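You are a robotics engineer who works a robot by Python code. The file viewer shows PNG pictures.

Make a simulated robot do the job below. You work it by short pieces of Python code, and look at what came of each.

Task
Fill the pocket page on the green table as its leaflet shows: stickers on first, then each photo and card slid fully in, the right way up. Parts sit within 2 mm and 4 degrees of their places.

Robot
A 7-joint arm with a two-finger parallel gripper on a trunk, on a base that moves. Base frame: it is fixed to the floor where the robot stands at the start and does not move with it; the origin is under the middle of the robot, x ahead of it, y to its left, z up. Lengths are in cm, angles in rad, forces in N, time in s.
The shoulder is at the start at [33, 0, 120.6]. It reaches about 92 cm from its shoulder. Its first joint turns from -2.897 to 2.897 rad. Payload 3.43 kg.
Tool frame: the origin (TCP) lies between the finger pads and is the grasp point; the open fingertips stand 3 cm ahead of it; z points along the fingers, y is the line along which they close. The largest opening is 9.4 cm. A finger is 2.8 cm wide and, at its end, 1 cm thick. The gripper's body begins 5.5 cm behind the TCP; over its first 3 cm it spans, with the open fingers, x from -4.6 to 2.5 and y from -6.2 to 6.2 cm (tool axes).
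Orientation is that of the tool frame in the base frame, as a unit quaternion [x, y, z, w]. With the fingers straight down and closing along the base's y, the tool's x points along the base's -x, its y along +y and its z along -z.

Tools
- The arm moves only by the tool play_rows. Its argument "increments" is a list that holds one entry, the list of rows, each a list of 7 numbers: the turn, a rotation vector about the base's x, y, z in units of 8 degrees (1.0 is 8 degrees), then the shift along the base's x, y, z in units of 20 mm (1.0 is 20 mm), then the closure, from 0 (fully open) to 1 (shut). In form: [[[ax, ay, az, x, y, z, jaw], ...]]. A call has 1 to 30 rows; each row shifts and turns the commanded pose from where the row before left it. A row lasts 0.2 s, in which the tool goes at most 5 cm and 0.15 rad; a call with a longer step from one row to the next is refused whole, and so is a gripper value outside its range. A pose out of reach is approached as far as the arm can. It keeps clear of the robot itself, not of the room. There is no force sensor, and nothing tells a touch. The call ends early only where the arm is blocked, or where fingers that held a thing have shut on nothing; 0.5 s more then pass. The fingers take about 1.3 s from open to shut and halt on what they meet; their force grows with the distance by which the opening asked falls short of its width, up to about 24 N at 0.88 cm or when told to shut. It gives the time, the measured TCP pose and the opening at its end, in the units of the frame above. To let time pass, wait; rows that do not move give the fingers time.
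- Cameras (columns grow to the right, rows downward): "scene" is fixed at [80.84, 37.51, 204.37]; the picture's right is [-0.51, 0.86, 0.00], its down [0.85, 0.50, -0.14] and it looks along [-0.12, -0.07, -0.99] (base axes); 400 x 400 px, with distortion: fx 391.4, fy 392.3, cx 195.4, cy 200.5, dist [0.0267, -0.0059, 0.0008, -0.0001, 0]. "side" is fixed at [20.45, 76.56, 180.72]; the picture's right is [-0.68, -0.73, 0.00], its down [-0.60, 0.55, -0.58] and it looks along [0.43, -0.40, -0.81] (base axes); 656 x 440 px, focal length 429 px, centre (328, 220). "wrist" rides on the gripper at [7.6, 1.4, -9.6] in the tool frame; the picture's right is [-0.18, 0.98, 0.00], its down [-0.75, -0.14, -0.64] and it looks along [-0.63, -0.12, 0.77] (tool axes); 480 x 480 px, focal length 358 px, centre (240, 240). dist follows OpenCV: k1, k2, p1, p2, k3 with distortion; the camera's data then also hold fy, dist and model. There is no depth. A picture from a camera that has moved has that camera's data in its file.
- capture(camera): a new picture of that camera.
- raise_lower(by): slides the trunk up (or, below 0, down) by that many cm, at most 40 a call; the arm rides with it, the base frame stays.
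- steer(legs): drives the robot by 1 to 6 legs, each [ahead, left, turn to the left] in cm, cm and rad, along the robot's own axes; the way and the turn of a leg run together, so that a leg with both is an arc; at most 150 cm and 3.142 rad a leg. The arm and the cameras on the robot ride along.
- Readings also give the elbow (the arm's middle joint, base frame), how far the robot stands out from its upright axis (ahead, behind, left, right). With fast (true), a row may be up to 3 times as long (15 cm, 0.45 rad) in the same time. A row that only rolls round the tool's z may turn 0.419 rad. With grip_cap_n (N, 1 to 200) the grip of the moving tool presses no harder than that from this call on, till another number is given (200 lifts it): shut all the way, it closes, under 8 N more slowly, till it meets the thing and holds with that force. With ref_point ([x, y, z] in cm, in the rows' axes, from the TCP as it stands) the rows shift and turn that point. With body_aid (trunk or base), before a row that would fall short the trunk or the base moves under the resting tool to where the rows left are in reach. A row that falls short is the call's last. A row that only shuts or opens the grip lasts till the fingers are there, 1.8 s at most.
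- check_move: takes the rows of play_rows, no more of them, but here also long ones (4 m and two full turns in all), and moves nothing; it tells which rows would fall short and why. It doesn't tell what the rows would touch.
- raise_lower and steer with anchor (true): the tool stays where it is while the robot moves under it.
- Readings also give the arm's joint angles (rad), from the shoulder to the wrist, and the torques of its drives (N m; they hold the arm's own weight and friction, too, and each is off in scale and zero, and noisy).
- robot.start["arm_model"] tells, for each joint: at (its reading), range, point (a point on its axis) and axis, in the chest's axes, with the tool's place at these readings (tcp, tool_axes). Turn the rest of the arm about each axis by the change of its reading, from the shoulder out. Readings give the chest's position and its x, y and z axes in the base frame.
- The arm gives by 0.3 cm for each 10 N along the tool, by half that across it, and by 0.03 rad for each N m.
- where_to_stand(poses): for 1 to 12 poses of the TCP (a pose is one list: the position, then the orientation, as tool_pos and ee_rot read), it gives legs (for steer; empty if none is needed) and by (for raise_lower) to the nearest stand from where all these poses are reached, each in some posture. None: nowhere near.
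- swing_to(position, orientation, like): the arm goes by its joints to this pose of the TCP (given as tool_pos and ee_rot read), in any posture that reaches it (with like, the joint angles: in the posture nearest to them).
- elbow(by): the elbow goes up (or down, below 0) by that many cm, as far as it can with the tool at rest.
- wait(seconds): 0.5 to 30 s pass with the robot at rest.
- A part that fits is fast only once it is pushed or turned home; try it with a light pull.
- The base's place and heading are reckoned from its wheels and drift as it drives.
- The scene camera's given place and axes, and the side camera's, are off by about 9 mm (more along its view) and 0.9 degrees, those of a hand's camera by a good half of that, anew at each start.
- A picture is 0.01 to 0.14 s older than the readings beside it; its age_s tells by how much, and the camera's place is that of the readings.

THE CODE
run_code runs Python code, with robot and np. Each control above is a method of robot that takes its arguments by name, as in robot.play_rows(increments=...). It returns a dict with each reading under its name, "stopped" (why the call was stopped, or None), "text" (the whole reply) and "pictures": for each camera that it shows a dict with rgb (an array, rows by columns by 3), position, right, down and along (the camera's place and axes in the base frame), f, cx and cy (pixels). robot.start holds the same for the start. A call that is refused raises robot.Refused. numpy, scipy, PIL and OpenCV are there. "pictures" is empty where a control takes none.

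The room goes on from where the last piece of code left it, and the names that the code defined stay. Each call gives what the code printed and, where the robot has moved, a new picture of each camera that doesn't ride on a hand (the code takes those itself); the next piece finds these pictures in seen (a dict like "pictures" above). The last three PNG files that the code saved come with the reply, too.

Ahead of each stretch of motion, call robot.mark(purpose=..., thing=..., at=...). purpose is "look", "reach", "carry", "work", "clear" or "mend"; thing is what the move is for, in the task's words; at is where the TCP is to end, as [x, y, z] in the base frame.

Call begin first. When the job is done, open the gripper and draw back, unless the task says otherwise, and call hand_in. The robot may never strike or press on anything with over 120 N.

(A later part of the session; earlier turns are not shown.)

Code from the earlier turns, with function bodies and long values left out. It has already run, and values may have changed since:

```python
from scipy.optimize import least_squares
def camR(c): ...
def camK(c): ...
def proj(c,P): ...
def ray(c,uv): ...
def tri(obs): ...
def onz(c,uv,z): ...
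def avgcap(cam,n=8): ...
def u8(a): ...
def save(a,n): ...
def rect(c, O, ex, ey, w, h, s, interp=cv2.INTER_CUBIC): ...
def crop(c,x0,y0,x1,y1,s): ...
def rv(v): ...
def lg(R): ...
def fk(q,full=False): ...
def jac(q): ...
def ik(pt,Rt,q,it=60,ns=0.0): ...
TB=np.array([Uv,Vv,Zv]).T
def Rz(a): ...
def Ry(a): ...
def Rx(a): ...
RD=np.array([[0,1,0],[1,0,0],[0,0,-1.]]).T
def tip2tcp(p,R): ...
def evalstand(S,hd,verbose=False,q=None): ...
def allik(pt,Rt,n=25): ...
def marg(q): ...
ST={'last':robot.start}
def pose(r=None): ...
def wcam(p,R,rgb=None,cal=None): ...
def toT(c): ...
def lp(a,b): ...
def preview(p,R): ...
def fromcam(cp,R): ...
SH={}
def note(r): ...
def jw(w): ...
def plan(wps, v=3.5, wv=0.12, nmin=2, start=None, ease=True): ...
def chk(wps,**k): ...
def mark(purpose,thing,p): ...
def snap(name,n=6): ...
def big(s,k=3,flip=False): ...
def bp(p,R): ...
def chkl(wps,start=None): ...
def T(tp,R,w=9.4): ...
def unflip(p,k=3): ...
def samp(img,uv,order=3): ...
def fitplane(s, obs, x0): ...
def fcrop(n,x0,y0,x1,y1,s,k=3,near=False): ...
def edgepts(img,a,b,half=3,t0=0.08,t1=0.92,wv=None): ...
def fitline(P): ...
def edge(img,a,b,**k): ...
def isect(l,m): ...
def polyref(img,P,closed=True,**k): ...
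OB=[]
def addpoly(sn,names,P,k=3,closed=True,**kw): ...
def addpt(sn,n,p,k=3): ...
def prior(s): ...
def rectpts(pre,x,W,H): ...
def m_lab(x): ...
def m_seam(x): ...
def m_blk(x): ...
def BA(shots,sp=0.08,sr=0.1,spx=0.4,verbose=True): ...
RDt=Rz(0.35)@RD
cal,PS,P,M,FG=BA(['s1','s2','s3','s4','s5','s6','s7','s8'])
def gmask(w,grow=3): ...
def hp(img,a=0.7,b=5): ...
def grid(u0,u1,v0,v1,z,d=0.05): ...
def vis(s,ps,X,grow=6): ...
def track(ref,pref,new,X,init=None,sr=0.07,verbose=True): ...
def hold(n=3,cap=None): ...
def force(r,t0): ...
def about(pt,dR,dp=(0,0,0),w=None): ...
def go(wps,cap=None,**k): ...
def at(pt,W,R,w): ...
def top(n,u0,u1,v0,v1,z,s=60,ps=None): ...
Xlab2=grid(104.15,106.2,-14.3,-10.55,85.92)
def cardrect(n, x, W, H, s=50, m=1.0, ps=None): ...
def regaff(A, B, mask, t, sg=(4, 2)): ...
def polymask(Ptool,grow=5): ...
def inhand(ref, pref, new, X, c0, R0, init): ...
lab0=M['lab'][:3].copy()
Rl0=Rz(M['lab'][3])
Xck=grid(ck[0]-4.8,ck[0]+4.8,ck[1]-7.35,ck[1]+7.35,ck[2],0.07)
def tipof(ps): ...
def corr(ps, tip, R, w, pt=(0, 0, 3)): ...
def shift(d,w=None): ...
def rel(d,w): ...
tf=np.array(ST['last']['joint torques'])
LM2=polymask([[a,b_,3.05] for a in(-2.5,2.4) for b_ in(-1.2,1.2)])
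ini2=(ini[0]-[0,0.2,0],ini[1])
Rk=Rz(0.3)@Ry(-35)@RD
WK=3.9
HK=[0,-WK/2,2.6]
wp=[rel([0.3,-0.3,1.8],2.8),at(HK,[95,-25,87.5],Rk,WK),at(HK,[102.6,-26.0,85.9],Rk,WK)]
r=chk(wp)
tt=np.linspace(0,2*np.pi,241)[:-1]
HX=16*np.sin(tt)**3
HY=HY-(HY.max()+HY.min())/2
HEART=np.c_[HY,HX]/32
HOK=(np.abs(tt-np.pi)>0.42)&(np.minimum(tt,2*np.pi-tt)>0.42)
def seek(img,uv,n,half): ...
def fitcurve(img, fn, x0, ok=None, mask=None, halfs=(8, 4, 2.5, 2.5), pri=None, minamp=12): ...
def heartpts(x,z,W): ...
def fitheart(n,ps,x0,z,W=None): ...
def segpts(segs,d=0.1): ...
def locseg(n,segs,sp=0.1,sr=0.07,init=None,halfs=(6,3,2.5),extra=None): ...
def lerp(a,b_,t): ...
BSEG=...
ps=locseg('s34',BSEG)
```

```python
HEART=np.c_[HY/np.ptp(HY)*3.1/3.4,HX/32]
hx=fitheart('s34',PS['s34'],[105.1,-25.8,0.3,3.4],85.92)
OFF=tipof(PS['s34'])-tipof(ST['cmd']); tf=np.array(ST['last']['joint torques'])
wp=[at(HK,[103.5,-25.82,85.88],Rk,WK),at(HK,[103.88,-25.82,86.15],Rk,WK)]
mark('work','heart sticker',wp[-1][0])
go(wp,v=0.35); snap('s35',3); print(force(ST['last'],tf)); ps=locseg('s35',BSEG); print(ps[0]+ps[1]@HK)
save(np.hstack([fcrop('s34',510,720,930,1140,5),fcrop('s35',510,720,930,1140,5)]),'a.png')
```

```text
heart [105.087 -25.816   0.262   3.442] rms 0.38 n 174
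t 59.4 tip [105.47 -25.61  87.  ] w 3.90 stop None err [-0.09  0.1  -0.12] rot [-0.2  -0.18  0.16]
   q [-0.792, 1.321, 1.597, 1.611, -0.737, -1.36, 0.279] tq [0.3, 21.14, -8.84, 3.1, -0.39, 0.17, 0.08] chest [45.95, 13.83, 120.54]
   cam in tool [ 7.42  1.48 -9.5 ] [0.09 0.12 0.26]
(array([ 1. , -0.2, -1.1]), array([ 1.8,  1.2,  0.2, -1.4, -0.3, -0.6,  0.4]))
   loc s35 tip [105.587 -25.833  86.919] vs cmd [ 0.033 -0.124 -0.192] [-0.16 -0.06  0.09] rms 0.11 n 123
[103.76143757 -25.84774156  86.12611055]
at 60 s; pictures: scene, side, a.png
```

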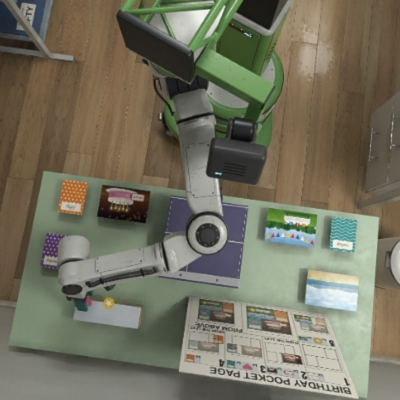

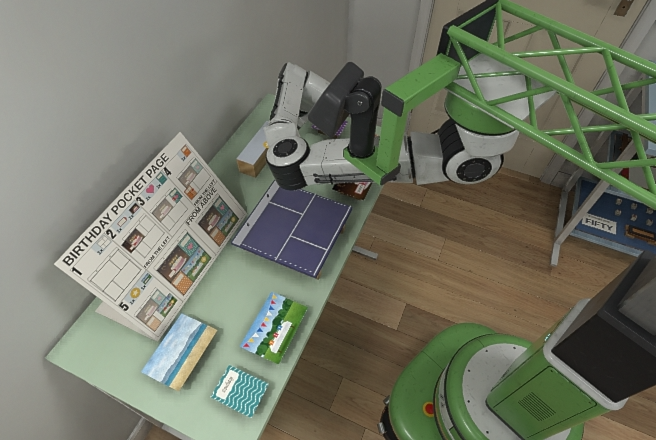

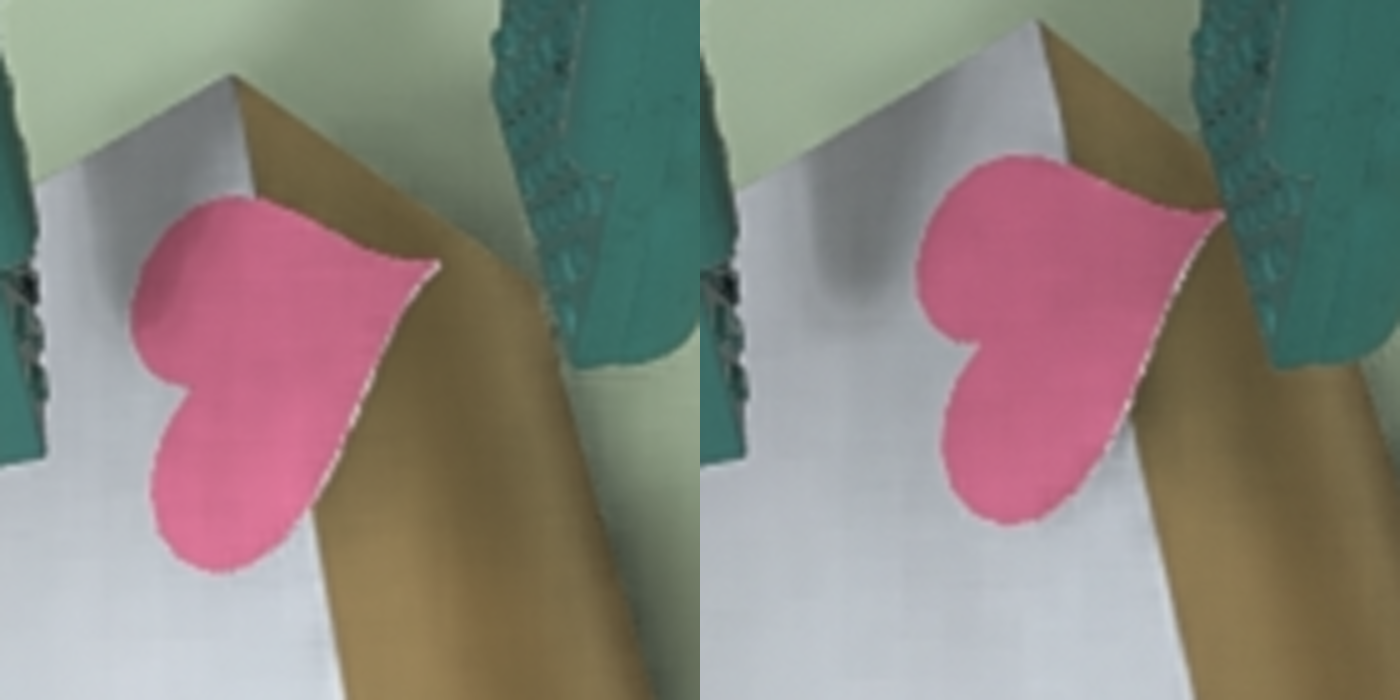

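```python
c=wcam(*PS['s35'])
def fn(x):
    Pq=np.c_[HEART*3.44,np.zeros(len(HEART))]-[1.57,0,0]
    a=proj(c,np.array([x[0]+1.57,x[1],85.92])+Pq@(Rz(x[2])@Ry(x[3])).T); return a,np.roll(a,-1,0)
print(fitcurve(SH['s35']['rgb'],fn,[105.3,-25.8,0.3,3],HOK,gmask(3.9,1)))
fitheart('s35',PS['s35'],[105.3,-25.8,0.3,3.4],85.92)
```

```text
(array([105.38281371, -25.79818855,   0.28282105,   0.86633703]), 0.3471698426287135, 174)
   heart [105.393 -25.819   0.455   3.416] rms 0.34 n 174
at 60 s; pictures: none, as the robot has not moved
```

```python
OFF=np.array([0.05,-0.1,-0.13]); NE=[0,-WK/2,3.1]
Rg=Rz(0.3)@Ry(-0.2)@Rx(0.12)@RD
wp=[at(NE,[103.5,-25.82,85.72],Rz(0.3)@Ry(-29)@RD,WK),at(NE,[103.45,-25.82,85.85],Rz(0.3)@Ry(-15)@RD,WK),at(NE,[103.47,-25.82,86.05],Rg,WK)]
mark('reach','heart sticker',wp[-1][0])
go(wp,v=0.5,wv=0.11); snap('s36'); ps=locseg('s36',BSEG); print(np.degrees(lg(ps[1]@RD.T))); hx=fitheart('s36',ps,[105.4,-25.8,0.3,3.4],85.92)
save(big(SH['s36'],2,True),'a.png')
```

```text
t 61.3 tip [105.27 -25.74  86.07] w 3.90 stop None err [-0.08 -0.02 -0.22] rot [-0.28  0.23  0.1 ]
   q [-0.609, 1.309, 1.426, 1.0, -1.274, -1.546, 0.796] tq [-0.5, 24.96, -7.13, 3.22, -1.04, 0.22, 0.11] chest [45.8, 13.93, 120.56]
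   cam in tool [ 7.62  1.43 -9.77] [-0.12 -0.02  0.15]
   loc s36 tip [105.398 -25.819  86.16 ] vs cmd [ 0.028 -0.109 -0.127] [-0.31  0.18  0.15] rms 0.16 n 124
[-0.19083199 -0.01651536  0.45193448]
   heart [105.409 -25.794   0.443   3.424] rms 0.18 n 174
at 61 s; pictures: scene, side, a.png
```

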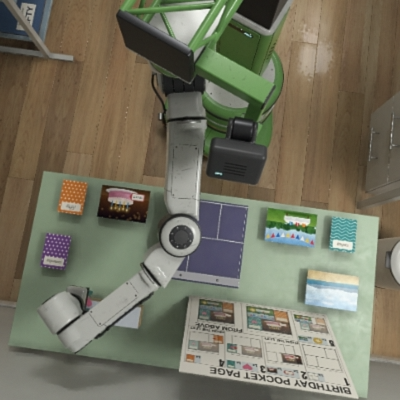

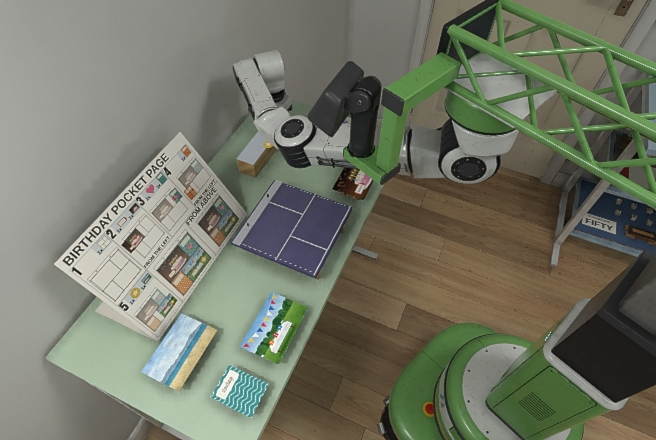

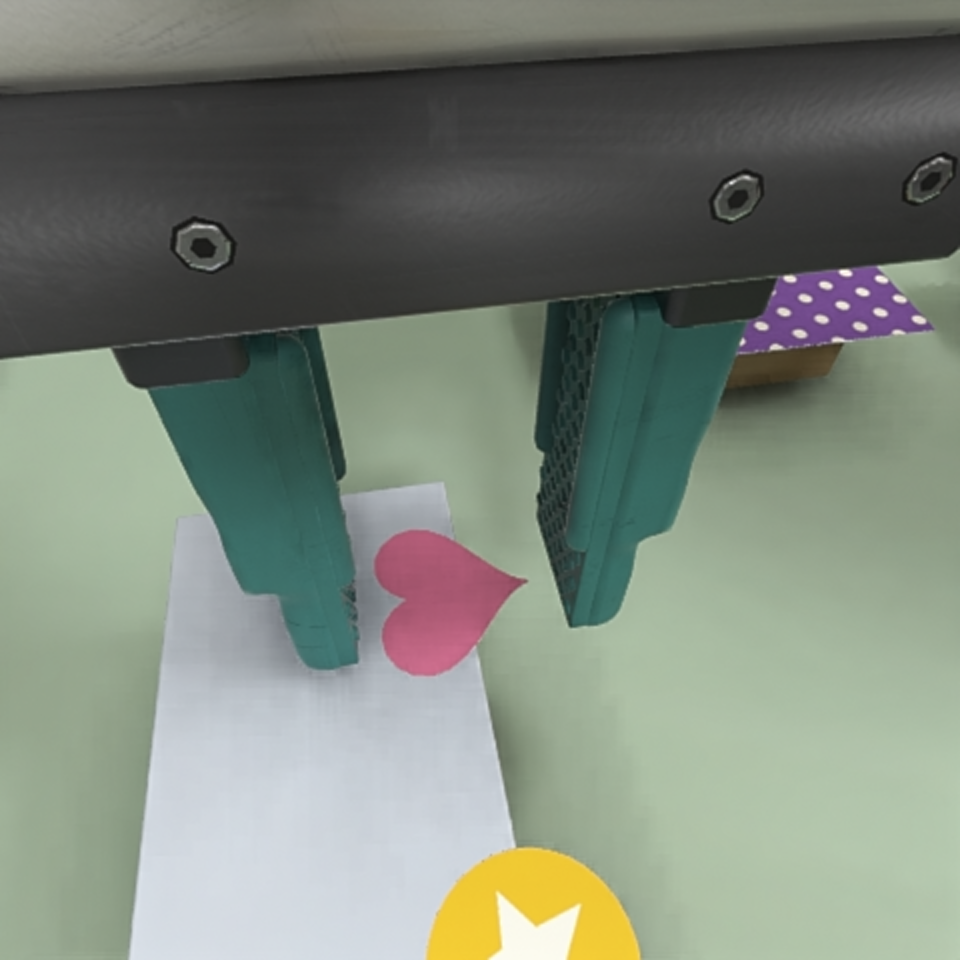

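```python
tf=np.array(ST['last']['joint torques'])
Rg=Rz(0.44)@Ry(-0.1)@RD
go([corr(PS['s36'],[105.41,-25.79,85.90],Rg,3.6)],v=0.5); snap('s37',4); print(force(ST['last'],tf)); ps=locseg('s37',BSEG); print(np.degrees(lg(ps[1]@RD.T))); hx=fitheart('s37',ps,hx,85.92)
```

```text
t 62.1 tip [105.4  -25.68  86.03] w 3.62 stop None err [ 0.04 -0.    0.  ] rot [0.04 0.38 0.21]
   q [-0.604, 1.309, 1.429, 0.991, -1.271, -1.546, 0.796] tq [-0.77, 23.82, -6.56, 3.26, -1.06, 0.0, 0.04] chest [45.8, 13.92, 120.57]
   cam in tool [ 7.45  1.57 -9.54] [-0.33 -0.01  0.21]
(array([ 1. , -0.4,  1.3]), array([-0.8, -0.4, -0.2,  0.4, -0.2,  0.2, -1.4]))
   loc s37 tip [105.45  -25.852  85.97 ] vs cmd [ 0.069 -0.172 -0.056] [-0.04  0.31  0.21] rms 0.18 n 124
[0.27720176 0.02582037 0.49810964]
   heart [105.412 -25.795   0.608   3.426] rms 0.22 n 174
at 62 s; pictures: scene, side
```

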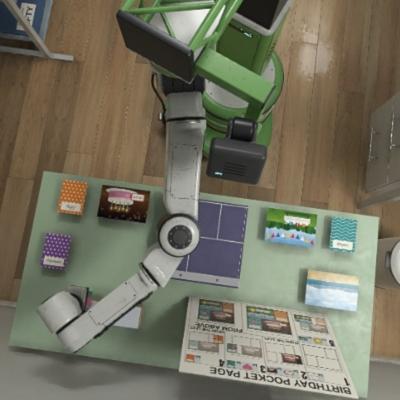

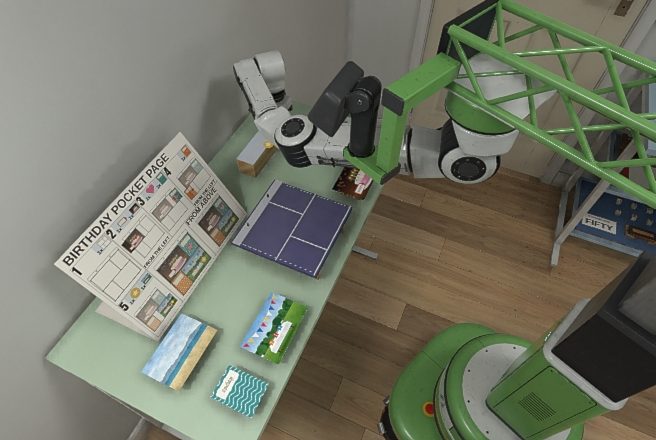

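```python
r=go([about([0,0,3],Rx(-0.15),[0,0,0],2.7)],nmin=1,cap=2.5); snap('s38',2); print(force(ST['last'],tf))
if abs(r['gripper_width']-3.05)<0.15:
    mark('carry','heart sticker',tip2tcp([73.95,47.6,83.6],RDt))
    try: go([shift([0,0,0.45])],v=0.3)
    except RuntimeError: pass
snap('s39',2)
save(np.hstack([fcrop('s38',510,690,930,1140,5),fcrop('s39',510,690,930,1140,5)]),'a.png')
```

```text
t 62.8 tip [105.34 -25.74  85.97] w 3.03 stop None err [-0.05 -0.06 -0.06] rot [ 0.09 -0.1  -0.05]
   q [-0.607, 1.307, 1.429, 1.0, -1.269, -1.545, 0.794] tq [-0.54, 23.98, -6.62, 2.79, -1.03, 0.14, 0.18] chest [45.79, 13.92, 120.57]
   cam in tool [ 7.44  1.49 -9.72] [ 0.12 -0.07 -0.01]
(array([ 0.4, -0.1,  1.5]), array([-0.1, -0.2, -0.2, -1.3, -0.6,  0.1,  1.4]))
t 63.5 tip [105.23 -25.7   86.34] w 2.88 stop stopped in row 2: the held thing left the tool; the commanded pose is now the measured one err [0. 0. 0.] rot [0. 0. 0.]
   q [-0.609, 1.311, 1.426, 1.002, -1.271, -1.55, 0.794] tq [-0.56, 25.55, -7.7, 3.7, -1.28, 0.0, 0.08] chest [45.8, 13.92, 120.56]
   cam in tool [ 7.61  1.57 -9.62] [-0.03 -0.08 -0.  ]
at 63 s; pictures: scene, side, a.png
```

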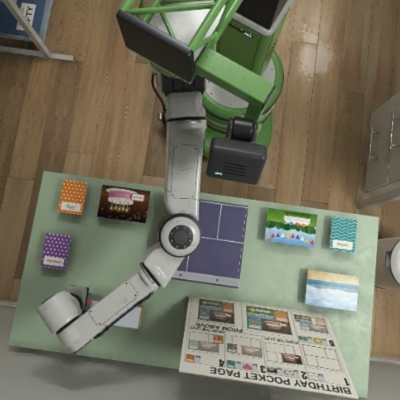

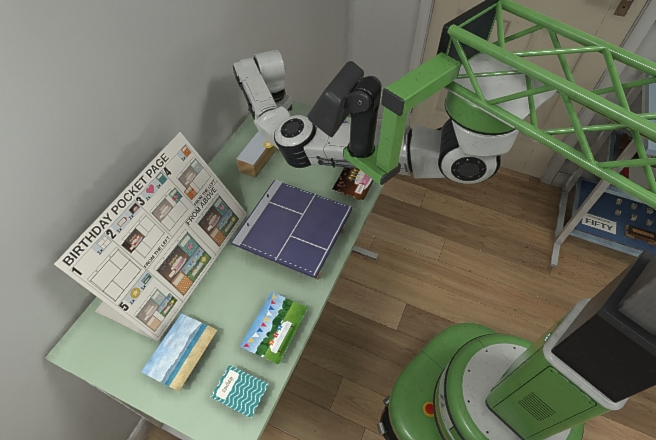

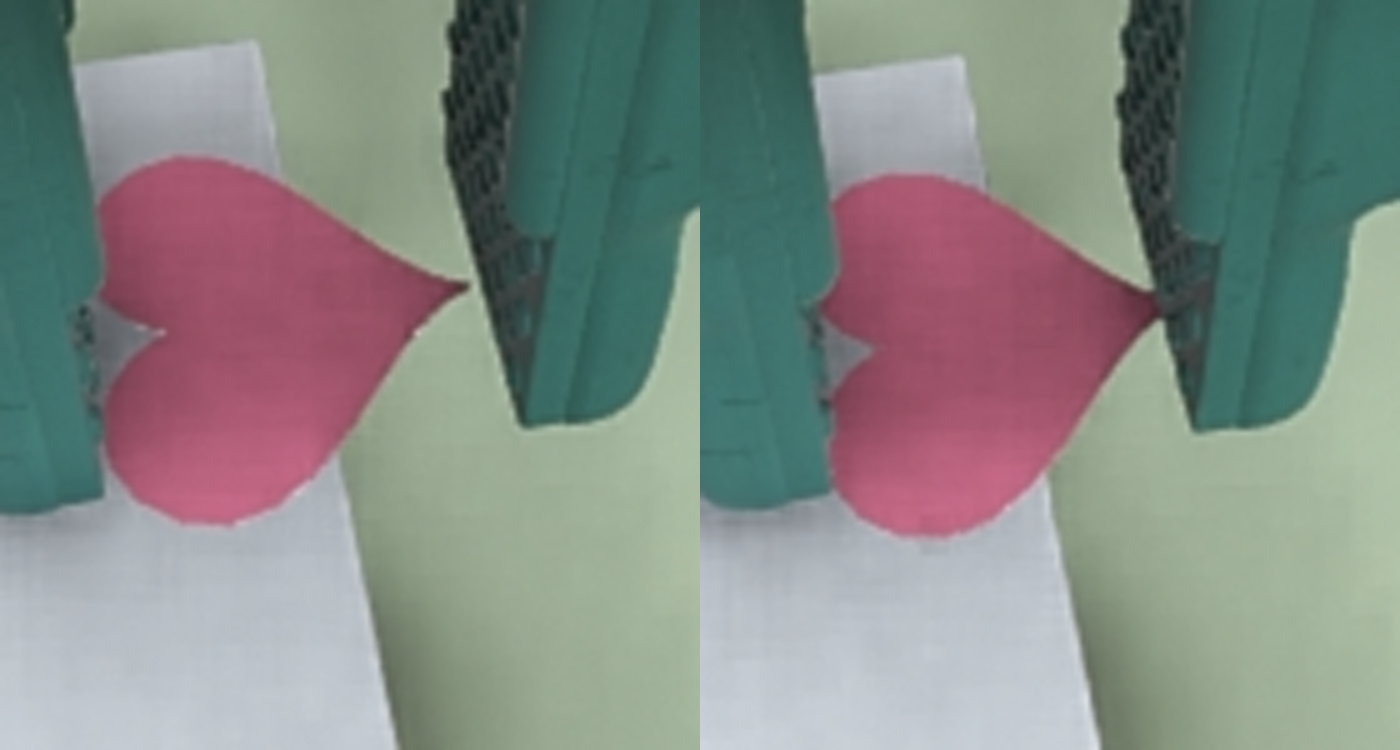

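```python
snap('s40',4)
for k in('s38','s39','s40'):
    ps=locseg(k,BSEG); print(np.degrees(lg(ps[1]@RD.T))); fitheart(k,ps,hx,85.92)
save(np.hstack([fcrop('s38',690,780,900,990,10),fcrop('s40',690,780,900,990,10)]),'a.png')
```

```text
cam in tool [ 7.61  1.57 -9.62] [-0.03 -0.08 -0.  ]
   loc s38 tip [105.383 -25.838  85.953] vs cmd [ 0.002 -0.158 -0.074] [-0.02  0.01  0.22] rms 0.18 n 127
[ 0.13886645 -0.27219128  0.50856494]
   heart [105.392 -25.843   0.35    3.42 ] rms 0.23 n 130
   loc s39 tip [105.427 -25.795  86.236] vs cmd [ 0.2   -0.092 -0.104] [-0.19  0.03  0.2 ] rms 0.28 n 127
[ 0.09234209 -0.19318986  0.44131133]
   heart [105.317 -25.804  -0.091   3.422] rms 0.33 n 132
   loc s40 tip [105.427 -25.796  86.236] vs cmd [ 0.2   -0.092 -0.104] [-0.19  0.03  0.2 ] rms 0.27 n 127
[ 0.09397762 -0.19216597  0.44131412]
   heart [105.318 -25.805  -0.109   3.422] rms 0.32 n 132
at 63 s; pictures: a.png
```

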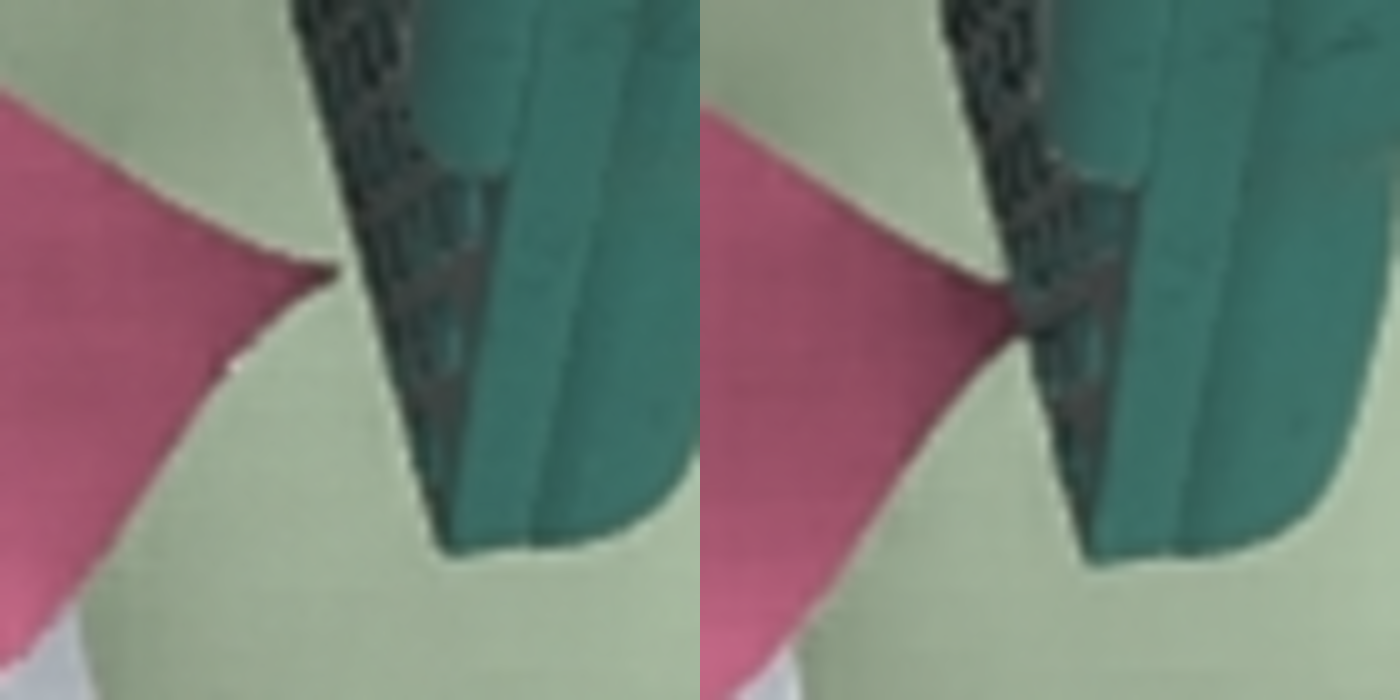

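```python
mark('mend','heart sticker',tip2tcp([105.35,-25.8,85.96],RDt))
Rg=Rz(0.1)@Ry(-0.55)@RD
w1=corr(PS['s40'],[105.33,-25.8,86.2],Rg,3.6); w2=corr(PS['s40'],[105.33,-25.8,85.89],Rg,3.6)
go([w1],nmin=1,cap=6); tf=np.array(ST['last']['joint torques']); go([w2],v=0.5)
snap('s41',4); print(force(ST['last'],tf)); ps=locseg('s41',BSEG); print(np.degrees(lg(ps[1]@RD.T))); hx=fitheart('s41',ps,[105.32,-25.8,0,3.42],85.92)
```

```text
t 64.1 tip [105.31 -25.7   86.21] w 3.63 stop None err [ 0.17  0.01 -0.09] rot [-0.07 -0.02 -0.07]
   q [-0.613, 1.309, 1.429, 1.018, -1.264, -1.545, 0.792] tq [-0.39, 24.4, -7.1, 3.47, -1.04, 0.14, 0.14] chest [45.8, 13.92, 120.56]
t 64.8 tip [105.38 -25.75  86.09] w 3.62 stop None err [ 0.25 -0.04  0.1 ] rot [-0.07 -0.02 -0.07]
   q [-0.613, 1.306, 1.429, 1.012, -1.262, -1.543, 0.794] tq [0.1, 24.63, -7.06, 3.14, -1.05, 0.18, 0.16] chest [45.8, 13.93, 120.56]
   cam in tool [ 7.6   1.26 -9.46] [-0.18  0.11 -0.05]
(array([-0.1,  0.2,  0.1]), array([ 1.3,  0.7,  0.3, -1.4, -0. , -0.3,  0.4]))
   loc s41 tip [105.348 -25.81   85.95 ] vs cmd [ 0.218 -0.102 -0.045] [-0.08 -0.02  0.08] rms 0.18 n 126
[ 0.11568462 -0.59835252 -0.01716505]
   heart [105.322 -25.801   0.266   3.428] rms 0.21 n 174
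at 65 s; pictures: scene, side
```

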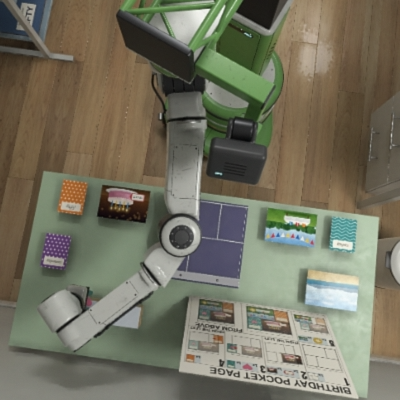

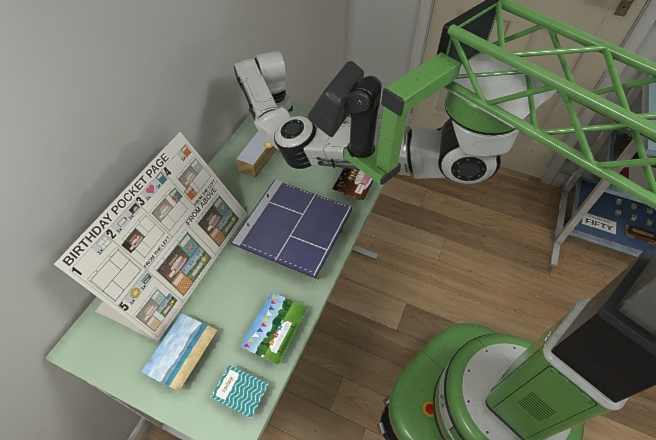

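```python
r=go([shift([0,0,-0.02],2.7)],nmin=2,cap=1.5); snap('s42',3); print(force(ST['last'],tf)); ps=locseg('s42',BSEG); print(np.degrees(lg(ps[1]@RD.T))); fitheart('s42',ps,hx,85.92)
save(np.hstack([fcrop('s38',510,690,930,1140,5),fcrop('s42',510,690,930,1140,5)]),'a.png')
```

```text
t 66.0 tip [105.18 -25.78  85.87] w 2.64 stop None err [ 0.04 -0.06 -0.1 ] rot [-0.1  -0.18 -0.07]
   q [-0.616, 1.306, 1.429, 1.021, -1.26, -1.541, 0.791] tq [-0.52, 23.77, -6.36, 3.27, -1.0, -0.1, 0.13] chest [45.79, 13.92, 120.57]
   cam in tool [ 7.66  1.43 -9.81] [-0.05  0.03  0.1 ]
(array([ 0.8, -0.7,  1.2]), array([ 0.3,  0.7,  0.6, -0.2, -0.2,  0.1, -0.2]))
   loc s42 tip [105.253 -25.807  85.933] vs cmd [ 0.123 -0.1   -0.042] [-0.16 -0.25  0.05] rms 0.20 n 128
[ 0.03121292 -0.83593643 -0.04667396]
   heart [105.477 -25.707  -2.628   3.408] rms 0.19 n 103
at 66 s; pictures: scene, side, a.png
```

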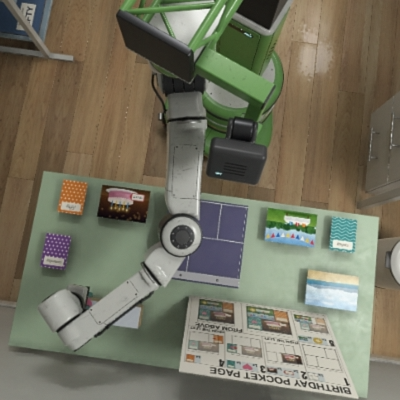

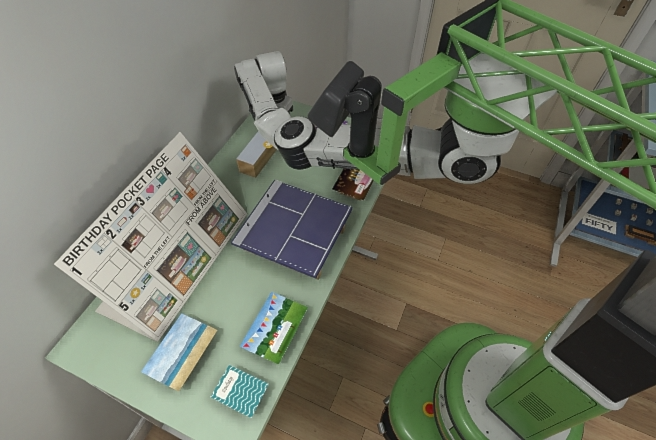

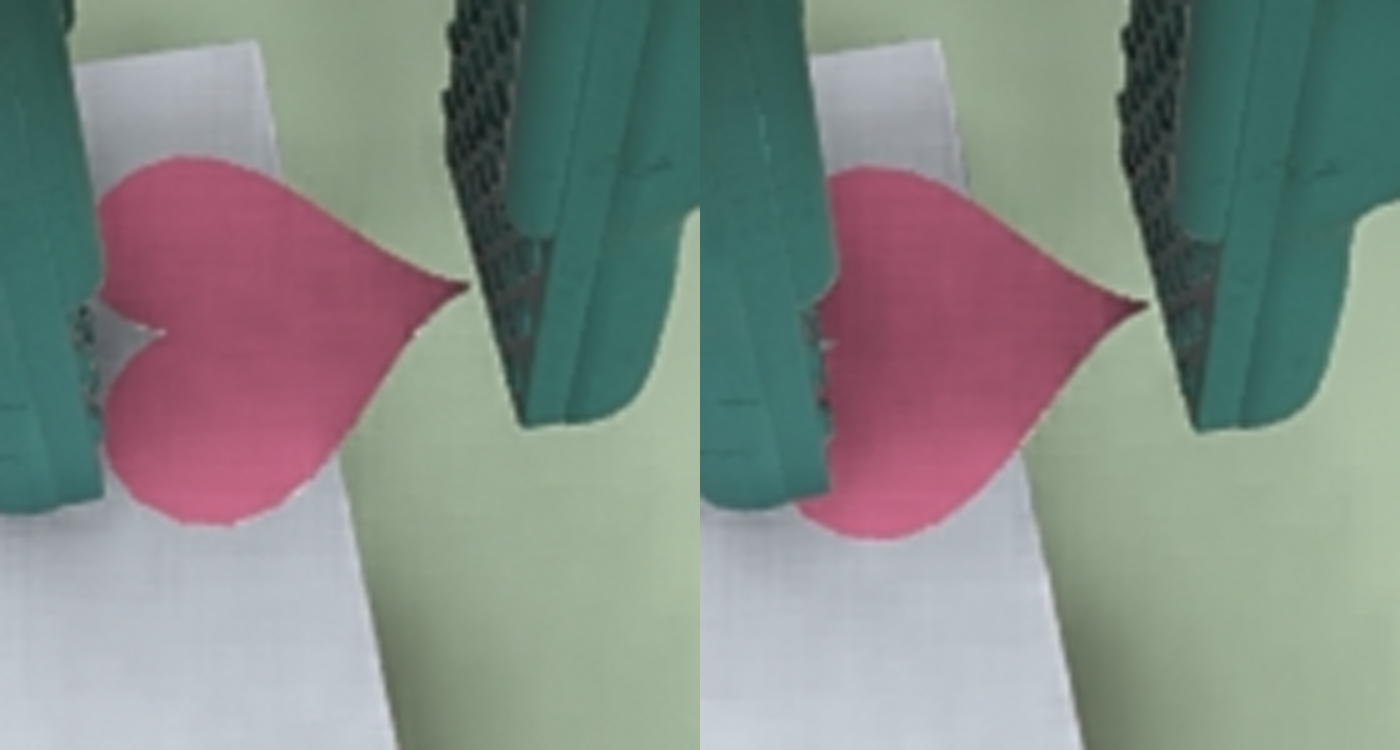

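```python
for k in('s10','s13','s16','s23','s24','s36','s37','s38','s41','s42'):
    keep=PS.get(k)
    sg=BSEG if int(k[1:])>30 else [BSEG[0],(lerp(P['blkNR'],P['blkNL'],0.6),lerp(P['blkNR'],P['blkNL'],0.71)),(lerp(P['blkNR'],P['blkNL'],0.965),P['blkNL']),BSEG[5]]
    ps=locseg(k,sg); w=SH[k]['r']['gripper_width']; print('      far edge',[round((ps[0]+ps[1]@[x,w/2,3])[2],3) for x in(-1.4,1.4)],SH[k]['r']['joint torques'])
    if keep: PS[k]=keep
```

```text
loc s10 tip [105.254 -12.551  85.943] vs cmd [ 0.124 -0.101  0.153] [-0.05 -0.03  0.28] rms 0.09 n 135
      far edge [85.945, 85.942] [-0.23, 20.1, -5.71, 2.51, -1.12, 0.0, 0.06]
   loc s13 tip [105.164 -12.634  85.874] vs cmd [ 0.054 -0.154  0.084] [0.23 0.19 0.03] rms 0.09 n 145
      far edge [85.927, 85.938] [0.33, 22.17, -7.98, 2.33, -0.83, 0.43, 0.18]
   loc s16 tip [105.244 -12.621  85.918] vs cmd [ 0.064 -0.021  0.058] [-0.16 -0.27  0.  ] rms 0.09 n 146
      far edge [85.945, 85.938] [-0.55, 22.07, -6.87, 2.6, -0.84, 0.38, 0.18]
   loc s23 tip [105.481 -12.599  85.934] vs cmd [ 0.061 -0.109 -0.086] [ 0.07 -0.01 -0.01] rms 0.10 n 139
      far edge [85.939, 85.943] [-0.7, 22.97, -7.73, 3.17, -1.09, 0.18, 0.07]
   loc s24 tip [105.453 -12.547  85.929] vs cmd [ 0.053 -0.057 -0.061] [-0.06 -0.22  0.03] rms 0.11 n 152
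      far edge [85.94, 85.937] [-0.19, 21.58, -5.82, 3.36, -1.23, -0.18, 0.15]
   loc s36 tip [105.398 -25.819  86.16 ] vs cmd [ 0.028 -0.109 -0.127] [-0.31  0.18  0.15] rms 0.16 n 124
      far edge [86.165, 86.156] [-0.5, 24.96, -7.13, 3.22, -1.04, 0.22, 0.11]
   loc s37 tip [105.45  -25.852  85.97 ] vs cmd [ 0.069 -0.172 -0.056] [-0.04  0.31  0.21] rms 0.18 n 124
      far edge [85.963, 85.976] [-0.77, 23.82, -6.56, 3.26, -1.06, 0.0, 0.04]
   loc s38 tip [105.383 -25.838  85.953] vs cmd [ 0.002 -0.158 -0.074] [-0.02  0.01  0.22] rms 0.18 n 127
      far edge [85.957, 85.963] [-0.54, 23.98, -6.62, 2.79, -1.03, 0.14, 0.18]
   loc s41 tip [105.348 -25.81   85.95 ] vs cmd [ 0.218 -0.102 -0.045] [-0.08 -0.02  0.08] rms 0.18 n 126
      far edge [85.966, 85.971] [0.1, 24.63, -7.06, 3.14, -1.05, 0.18, 0.16]
   loc s42 tip [105.253 -25.807  85.933] vs cmd [ 0.123 -0.1   -0.042] [-0.16 -0.25  0.05] rms 0.20 n 128
      far edge [85.951, 85.953] [-0.52, 23.77, -6.36, 3.27, -1.0, -0.1, 0.13]
at 66 s; pictures: none, as the robot has not moved
```

```python
Rg=Rz(-1.8)@Ry(-0.1)@RD
w1=corr(PS['s42'],[105.48,-25.72,86.25],Rg,3.7); w2=corr(PS['s42'],[105.48,-25.72,85.80],Rg,3.7)
go([shift([0,0,0.35],2.8),w1],v=0.4,cap=6); tf=np.array(ST['last']['joint torques']); snap('s43',3); ps=locseg('s43',BSEG); hx=fitheart('s43',ps,[105.48,-25.7,-2,3.42],85.92)
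if abs(hx[0]-105.48)<0.15:
    go([w2],v=0.5)
    snap('s44',4); print(force(ST['last'],tf)); ps=locseg('s44',BSEG); print(np.degrees(lg(ps[1]@RD.T))); hx=fitheart('s44',ps,hx,85.92)
```

```text
t 67.1 tip [105.43 -25.6   86.19] w 3.73 stop None err [ 0.08  0.03 -0.1 ] rot [-0.19  0.1   0.19]
   q [-0.606, 1.309, 1.421, 0.986, -1.274, -1.552, 0.841] tq [-0.58, 24.6, -6.9, 3.25, -1.09, 0.12, 0.14] chest [45.8, 13.93, 120.56]
   cam in tool [ 7.53  1.42 -9.72] [-0.06  0.09  0.1 ]
   loc s43 tip [105.52  -25.7    86.171] vs cmd [ 0.162 -0.079 -0.121] [-0.21  0.12  0.36] rms 0.21 n 125
   heart [105.52  -25.68   -2.837   3.423] rms 0.22 n 174
t 67.8 tip [105.42 -25.57  86.13] w 3.76 stop None err [0.06 0.05 0.29] rot [-0.07 -0.09  0.19]
   q [-0.606, 1.306, 1.421, 0.988, -1.269, -1.548, 0.84] tq [-0.11, 21.44, -5.23, 3.13, -1.16, -0.07, 0.06] chest [45.78, 13.93, 120.58]
   cam in tool [ 7.49  1.37 -9.38] [-0.03 -0.03  0.06]
(array([1.7, 0.5, 4.9]), array([-0.5, -0.1,  0.1, -0.3, -0.4,  0.2, -1.6]))
   loc s44 tip [105.53  -25.7    85.959] vs cmd [ 0.173 -0.08   0.118] [-0.18 -0.09  0.38] rms 0.19 n 124
[-0.0171552   0.06294987 -1.47371038]
   heart [105.519 -25.682  -2.876   3.42 ] rms 0.23 n 174
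at 68 s; pictures: scene, side
```

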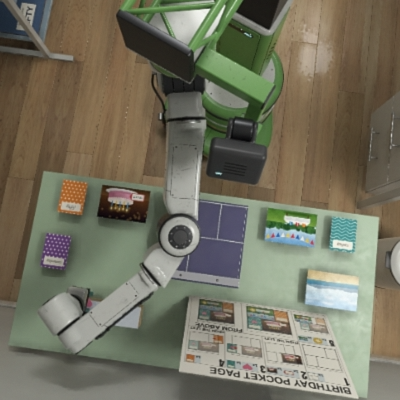

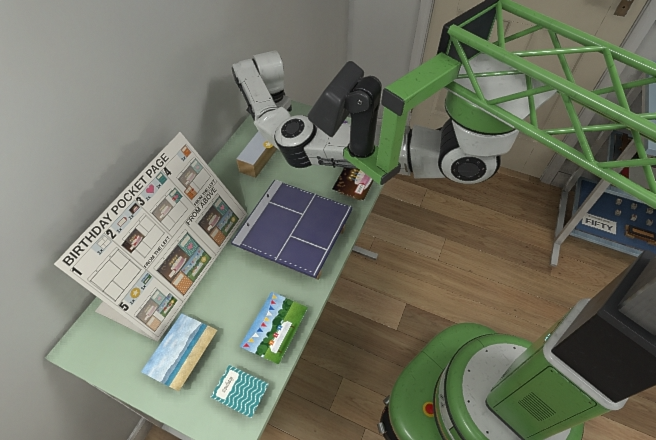

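```python
sgL=[BSEG[0],(lerp(P['blkNR'],P['blkNL'],0.6),lerp(P['blkNR'],P['blkNL'],0.71)),(lerp(P['blkNR'],P['blkNL'],0.965),P['blkNL']),BSEG[5]]
def relz(ks,sg):
    m=np.zeros((480,480),bool)
    for k in ks: m|=gmask(SH[k]['r']['gripper_width'],2)
    for k in ks:
        keep=PS.get(k); SH[k]['mask']=m
        import io,contextlib
        with contextlib.redirect_stdout(io.StringIO()): ps=locseg(k,sg)
        w=SH[k]['r']['gripper_width']; print(k,w,'far edge',[round((ps[0]+ps[1]@[x,w/2,3])[2],3) for x in(-1.4,1.4)],'near',round((ps[0]+ps[1]@[0,-w/2,3])[2],3),np.degrees(lg(ps[1]@RD.T)).round(2)); SH[k]['mask']=None
        if keep: PS[k]=keep
relz(['s10','s11','s14','s15','s16','s17','s18','s21','s22','s23','s24'],sgL)
relz(['s37','s38','s41','s42','s44'],BSEG)
save(np.hstack([fcrop('s35',660,780,870,1050,10,near=True),fcrop('s34',720,1230,930,1440,10,near=True)[np.r_[0:700,[699]*200]]]),'a.png')
```

```text
s10 3.34 far edge [85.945, 85.942] near 85.942 [-0.05 -0.03  0.63]
s11 2.2 far edge [85.933, 85.931] near 85.926 [-0.05 -0.15  0.52]
s14 2.18 far edge [85.95, 85.941] near 85.855 [-0.17 -2.36  0.37]
s15 1.54 far edge [85.978, 85.98] near 86.004 [0.05 0.92 0.29]
s16 2.75 far edge [85.945, 85.938] near 85.895 [-0.16 -0.97  0.35]
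s17 2.19 far edge [85.939, 85.934] near 85.892 [-0.1  -1.17  0.3 ]
s18 2.19 far edge [85.938, 85.935] near 85.894 [-0.07 -1.11  0.3 ]
s21 1.58 far edge [86.403, 86.411] near 86.396 [ 0.15 -0.41  0.62]
s22 1.54 far edge [85.972, 85.975] near 85.967 [ 0.07 -0.26  0.6 ]
s23 2.83 far edge [85.938, 85.942] near 85.927 [ 0.07 -0.26  0.59]
s24 2.2 far edge [85.94, 85.937] near 85.92 [-0.06 -0.47  0.63]
s37 3.62 far edge [85.963, 85.976] near 85.971 [0.28 0.03 0.5 ]
s38 3.03 far edge [85.954, 85.962] near 85.944 [ 0.17 -0.27  0.49]
s41 3.62 far edge [85.965, 85.971] near 85.93 [ 0.12 -0.6  -0.02]
s42 2.64 far edge [85.951, 85.954] near 85.915 [ 0.06 -0.81 -0.03]
s44 3.76 far edge [85.958, 85.957] near 85.961 [-0.02  0.06 -1.47]
at 68 s; pictures: a.png
```

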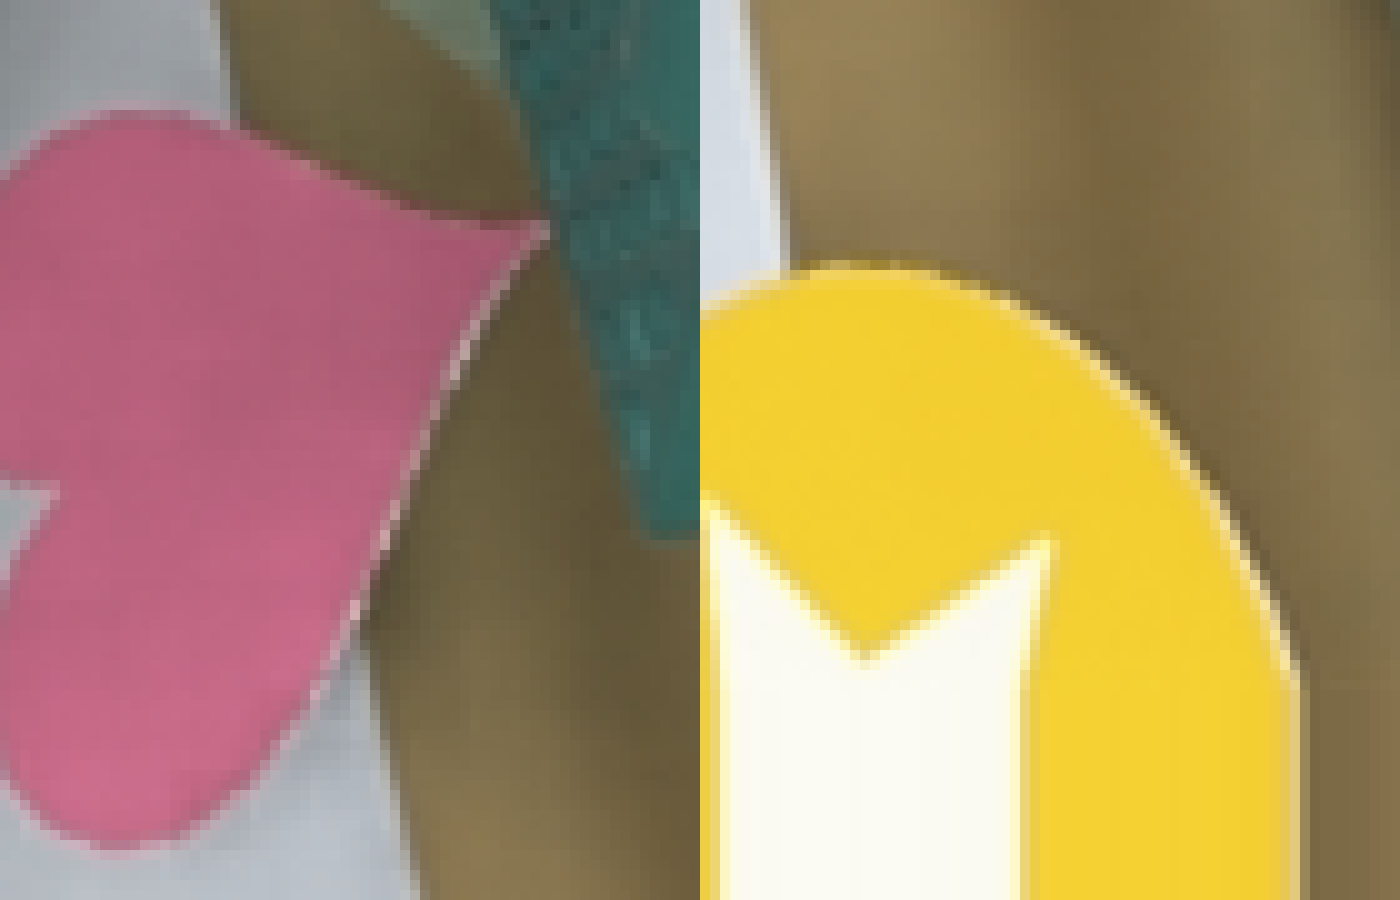

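```python
OFF=np.array([0.16,-0.08,-0.12]); WP=3.6; NE=[0,-WP/2,3.1]
def Rt(tilt,yaw): return Rz(yaw)@Ry(-tilt)@RD
wp=[at(NE,[103.3,-25.6,86.15],Rt(10,-2.5),WP),at(NE,[103.1,-25.6,85.85],Rt(28,-3),WP),at(NE,[103.2,-25.6,85.55],Rt(46,-3),WP),at(NE,[103.8,-25.6,85.35],Rt(63,-3),WP)]
def simarm(wp,ns=0.3):
    r=ST['last']; q=np.array(r['joint angles']); C=np.array(r['chest axes']).T; ch=np.array(r['chest position']); a=ST['cmd']
    for b_ in wp:
        w=lg(b_[1]@a[1].T)
        for s in np.linspace(0,1,7)[1:]: q,e=ik(C.T@(TB@lerp(a[0],b_[0],s)-ch),C.T@TB@rv(w*s)@a[1],q,it=14,ns=ns)
        a=b_; ps=(fk(q,True)[2]@C.T+ch)@TB; print('   sim',q.round(2),round(e,2),'elbow',ps[3].round(0),'wrist',ps[5].round(0),'J5end',((fk(q,True)[2][4]+22.4*fk(q,True)[3][4])@C.T+ch).dot(TB).round(0))
simarm(wp); r=chk(wp,v=0.6)
```

```text
sim [-0.69  1.36  1.54  1.23 -1.23 -1.42  0.67] 0.0 elbow [ 83.   2. 113.] wrist [101. -25. 110.] J5end [106. -22. 111.]
   sim [-0.79  1.35  1.6   1.55 -0.9  -1.33  0.4 ] 0.0 elbow [ 82.   6. 112.] wrist [ 93. -25. 108.] J5end [ 99. -23. 110.]
   sim [-0.85  1.26  1.64  1.79 -0.47 -1.37  0.2 ] 0.0 elbow [ 81.   8. 109.] wrist [ 87. -25. 103.] J5end [ 92. -24. 108.]
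   sim [-0.93  1.06  1.66  1.92  0.01 -1.41  0.19] 0.0 elbow [ 77.   8. 102.] wrist [ 83. -24.  98.] J5end [ 86. -23. 103.]
13 rows: every row is in reach
at 68 s; pictures: scene, side
```

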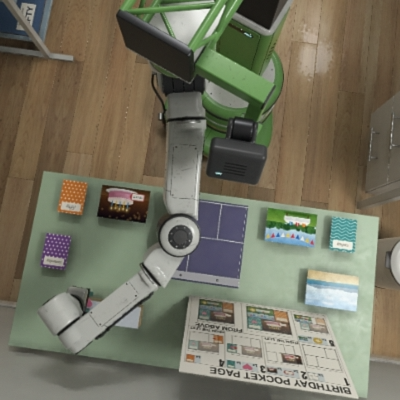

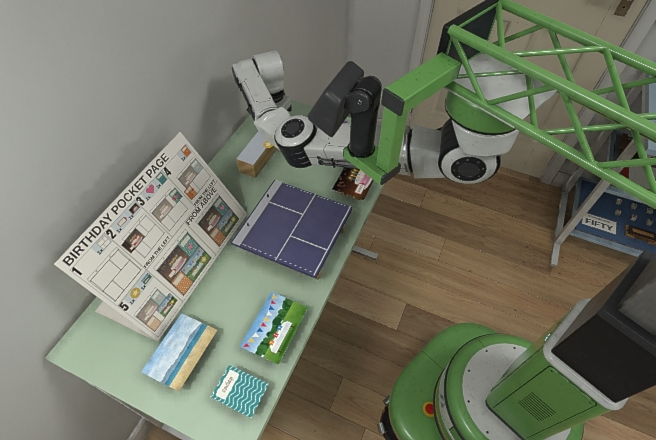

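```python
def elb(): return (np.array(ST['last']['elbow'])@TB).round(1)
mark('mend','heart sticker',wp[-1][0])
go(wp[:3],v=0.6,cap=10); print(elb())
if elb()[2]>104:
    go(wp[3:],v=0.6); print(elb()); snap('s45',4); ps=locseg('s45',BSEG); hx2=fitheart('s45',ps,hx,85.92); print(ps[0]+ps[1]@NE)
    save(big(SH['s45'],2,True),'a.png')
```

```text
t 70.3 tip [104.31 -25.39  86.98] w 3.74 stop None err [ 0.09  0.2  -0.06] rot [-0.36 -0.02 -0.03]
   q [-0.857, 1.283, 1.66, 1.794, -0.483, -1.353, 0.178] tq [0.23, 19.55, -8.46, 3.1, -0.13, 0.2, 0.17] chest [45.91, 13.85, 120.53]
[ 80.8   7.6 109.7]
t 71.5 tip [104.43 -25.66  87.05] w 3.74 stop None err [ 0.06 -0.09 -0.06] rot [-0.15  0.15 -0.13]
   q [-0.866, 1.236, 1.785, 1.908, -0.079, -1.407, -0.014] tq [0.01, 18.76, -8.31, 3.82, 0.44, 0.0, 0.14] chest [45.85, 13.79, 120.6]
[ 80.3   7.8 107.8]
   cam in tool [ 7.68  1.46 -9.55] [-0.01 -0.09  0.11]
   loc s45 tip [104.561 -25.744  86.94 ] vs cmd [ 0.194 -0.186 -0.179] [-0.14  0.25 -0.21] rms 0.11 n 156
   heart [105.507 -25.684  -2.771   3.418] rms 0.42 n 174
[103.82693669 -25.70761073  85.29365735]
at 71 s; pictures: scene, side, a.png
```

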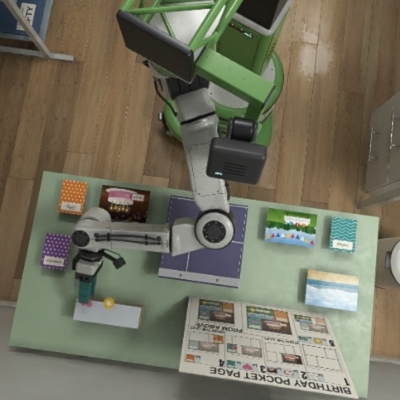

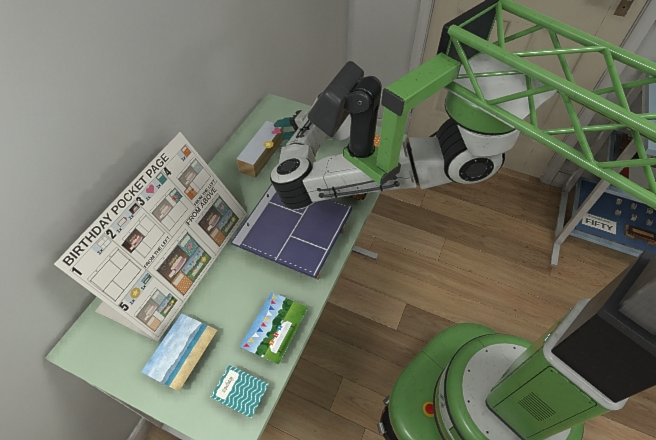

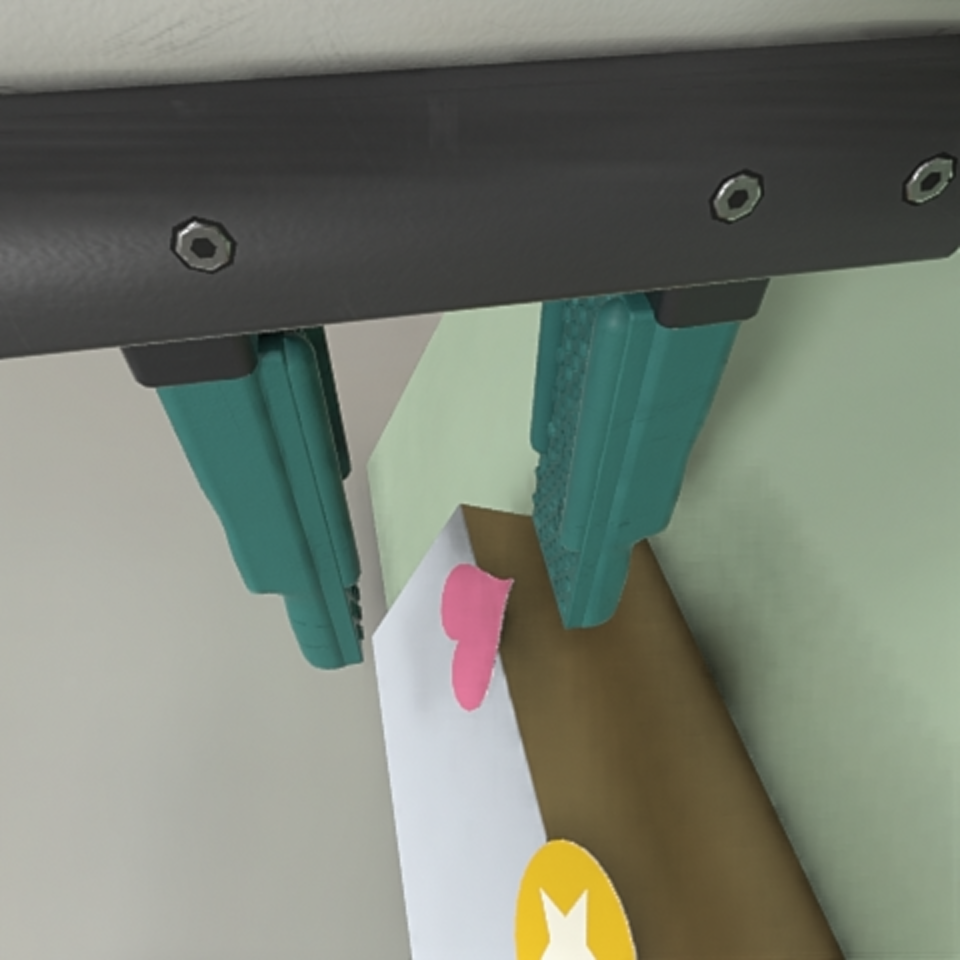

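```python
w1=corr(PS['s45'],[104.74,-25.64,85.38],Rt(63,-2.85),WP,NE); mark('reach','heart sticker',w1[0])
go([w1],v=0.5); snap('s46',3); ps=locseg('s46',BSEG); hx2=fitheart('s46',ps,hx,85.92); pt_t=ps[1].T@(heartpts(hx,85.9,3.4)[120]-ps[0]); print(ps[0]+ps[1]@NE,'point in tool',pt_t)
if abs(hx2[0]-hx[0])<0.15:
    go([shift([0,0,0],0)],nmin=6,cap=6,ease=False); snap('s47',4); save(np.hstack([fcrop('s46',480,660,960,1140,4),fcrop('s47',480,660,960,1140,4)]),'a.png')
```

```text
t 72.3 tip [105.52 -25.43  87.24] w 3.74 stop None err [0.25 0.07 0.03] rot [-0.24 -0.03 -0.12]
   q [-0.859, 1.237, 1.778, 1.88, -0.075, -1.396, -0.01] tq [-0.43, 18.79, -8.45, 3.77, 0.31, 0.21, 0.2] chest [45.84, 13.8, 120.6]
   cam in tool [ 7.59  1.23 -9.72] [-0.07  0.13  0.2 ]
   loc s46 tip [105.473 -25.598  87.051] vs cmd [ 0.2   -0.108 -0.157] [-0.22  0.05 -0.09] rms 0.11 n 171
   heart [105.507 -25.677  -2.629   3.426] rms 0.41 n 174
[104.75148582 -25.56530777  85.39941555] point in tool [-0.0766285  -1.7040427   2.17983048]
t 75.2 tip [105.53 -25.45  87.27] w 0.02 stop None err [0.26 0.05 0.06] rot [-0.15  0.02 -0.07]
   q [-0.859, 1.236, 1.777, 1.88, -0.079, -1.396, -0.009] tq [-0.01, 17.62, -7.88, 3.58, 0.5, 0.16, 0.12] chest [45.84, 13.79, 120.6]
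   cam in tool [ 7.61  1.23 -9.71] [-0.03  0.05  0.13]
at 75 s; pictures: scene, side, a.png
```

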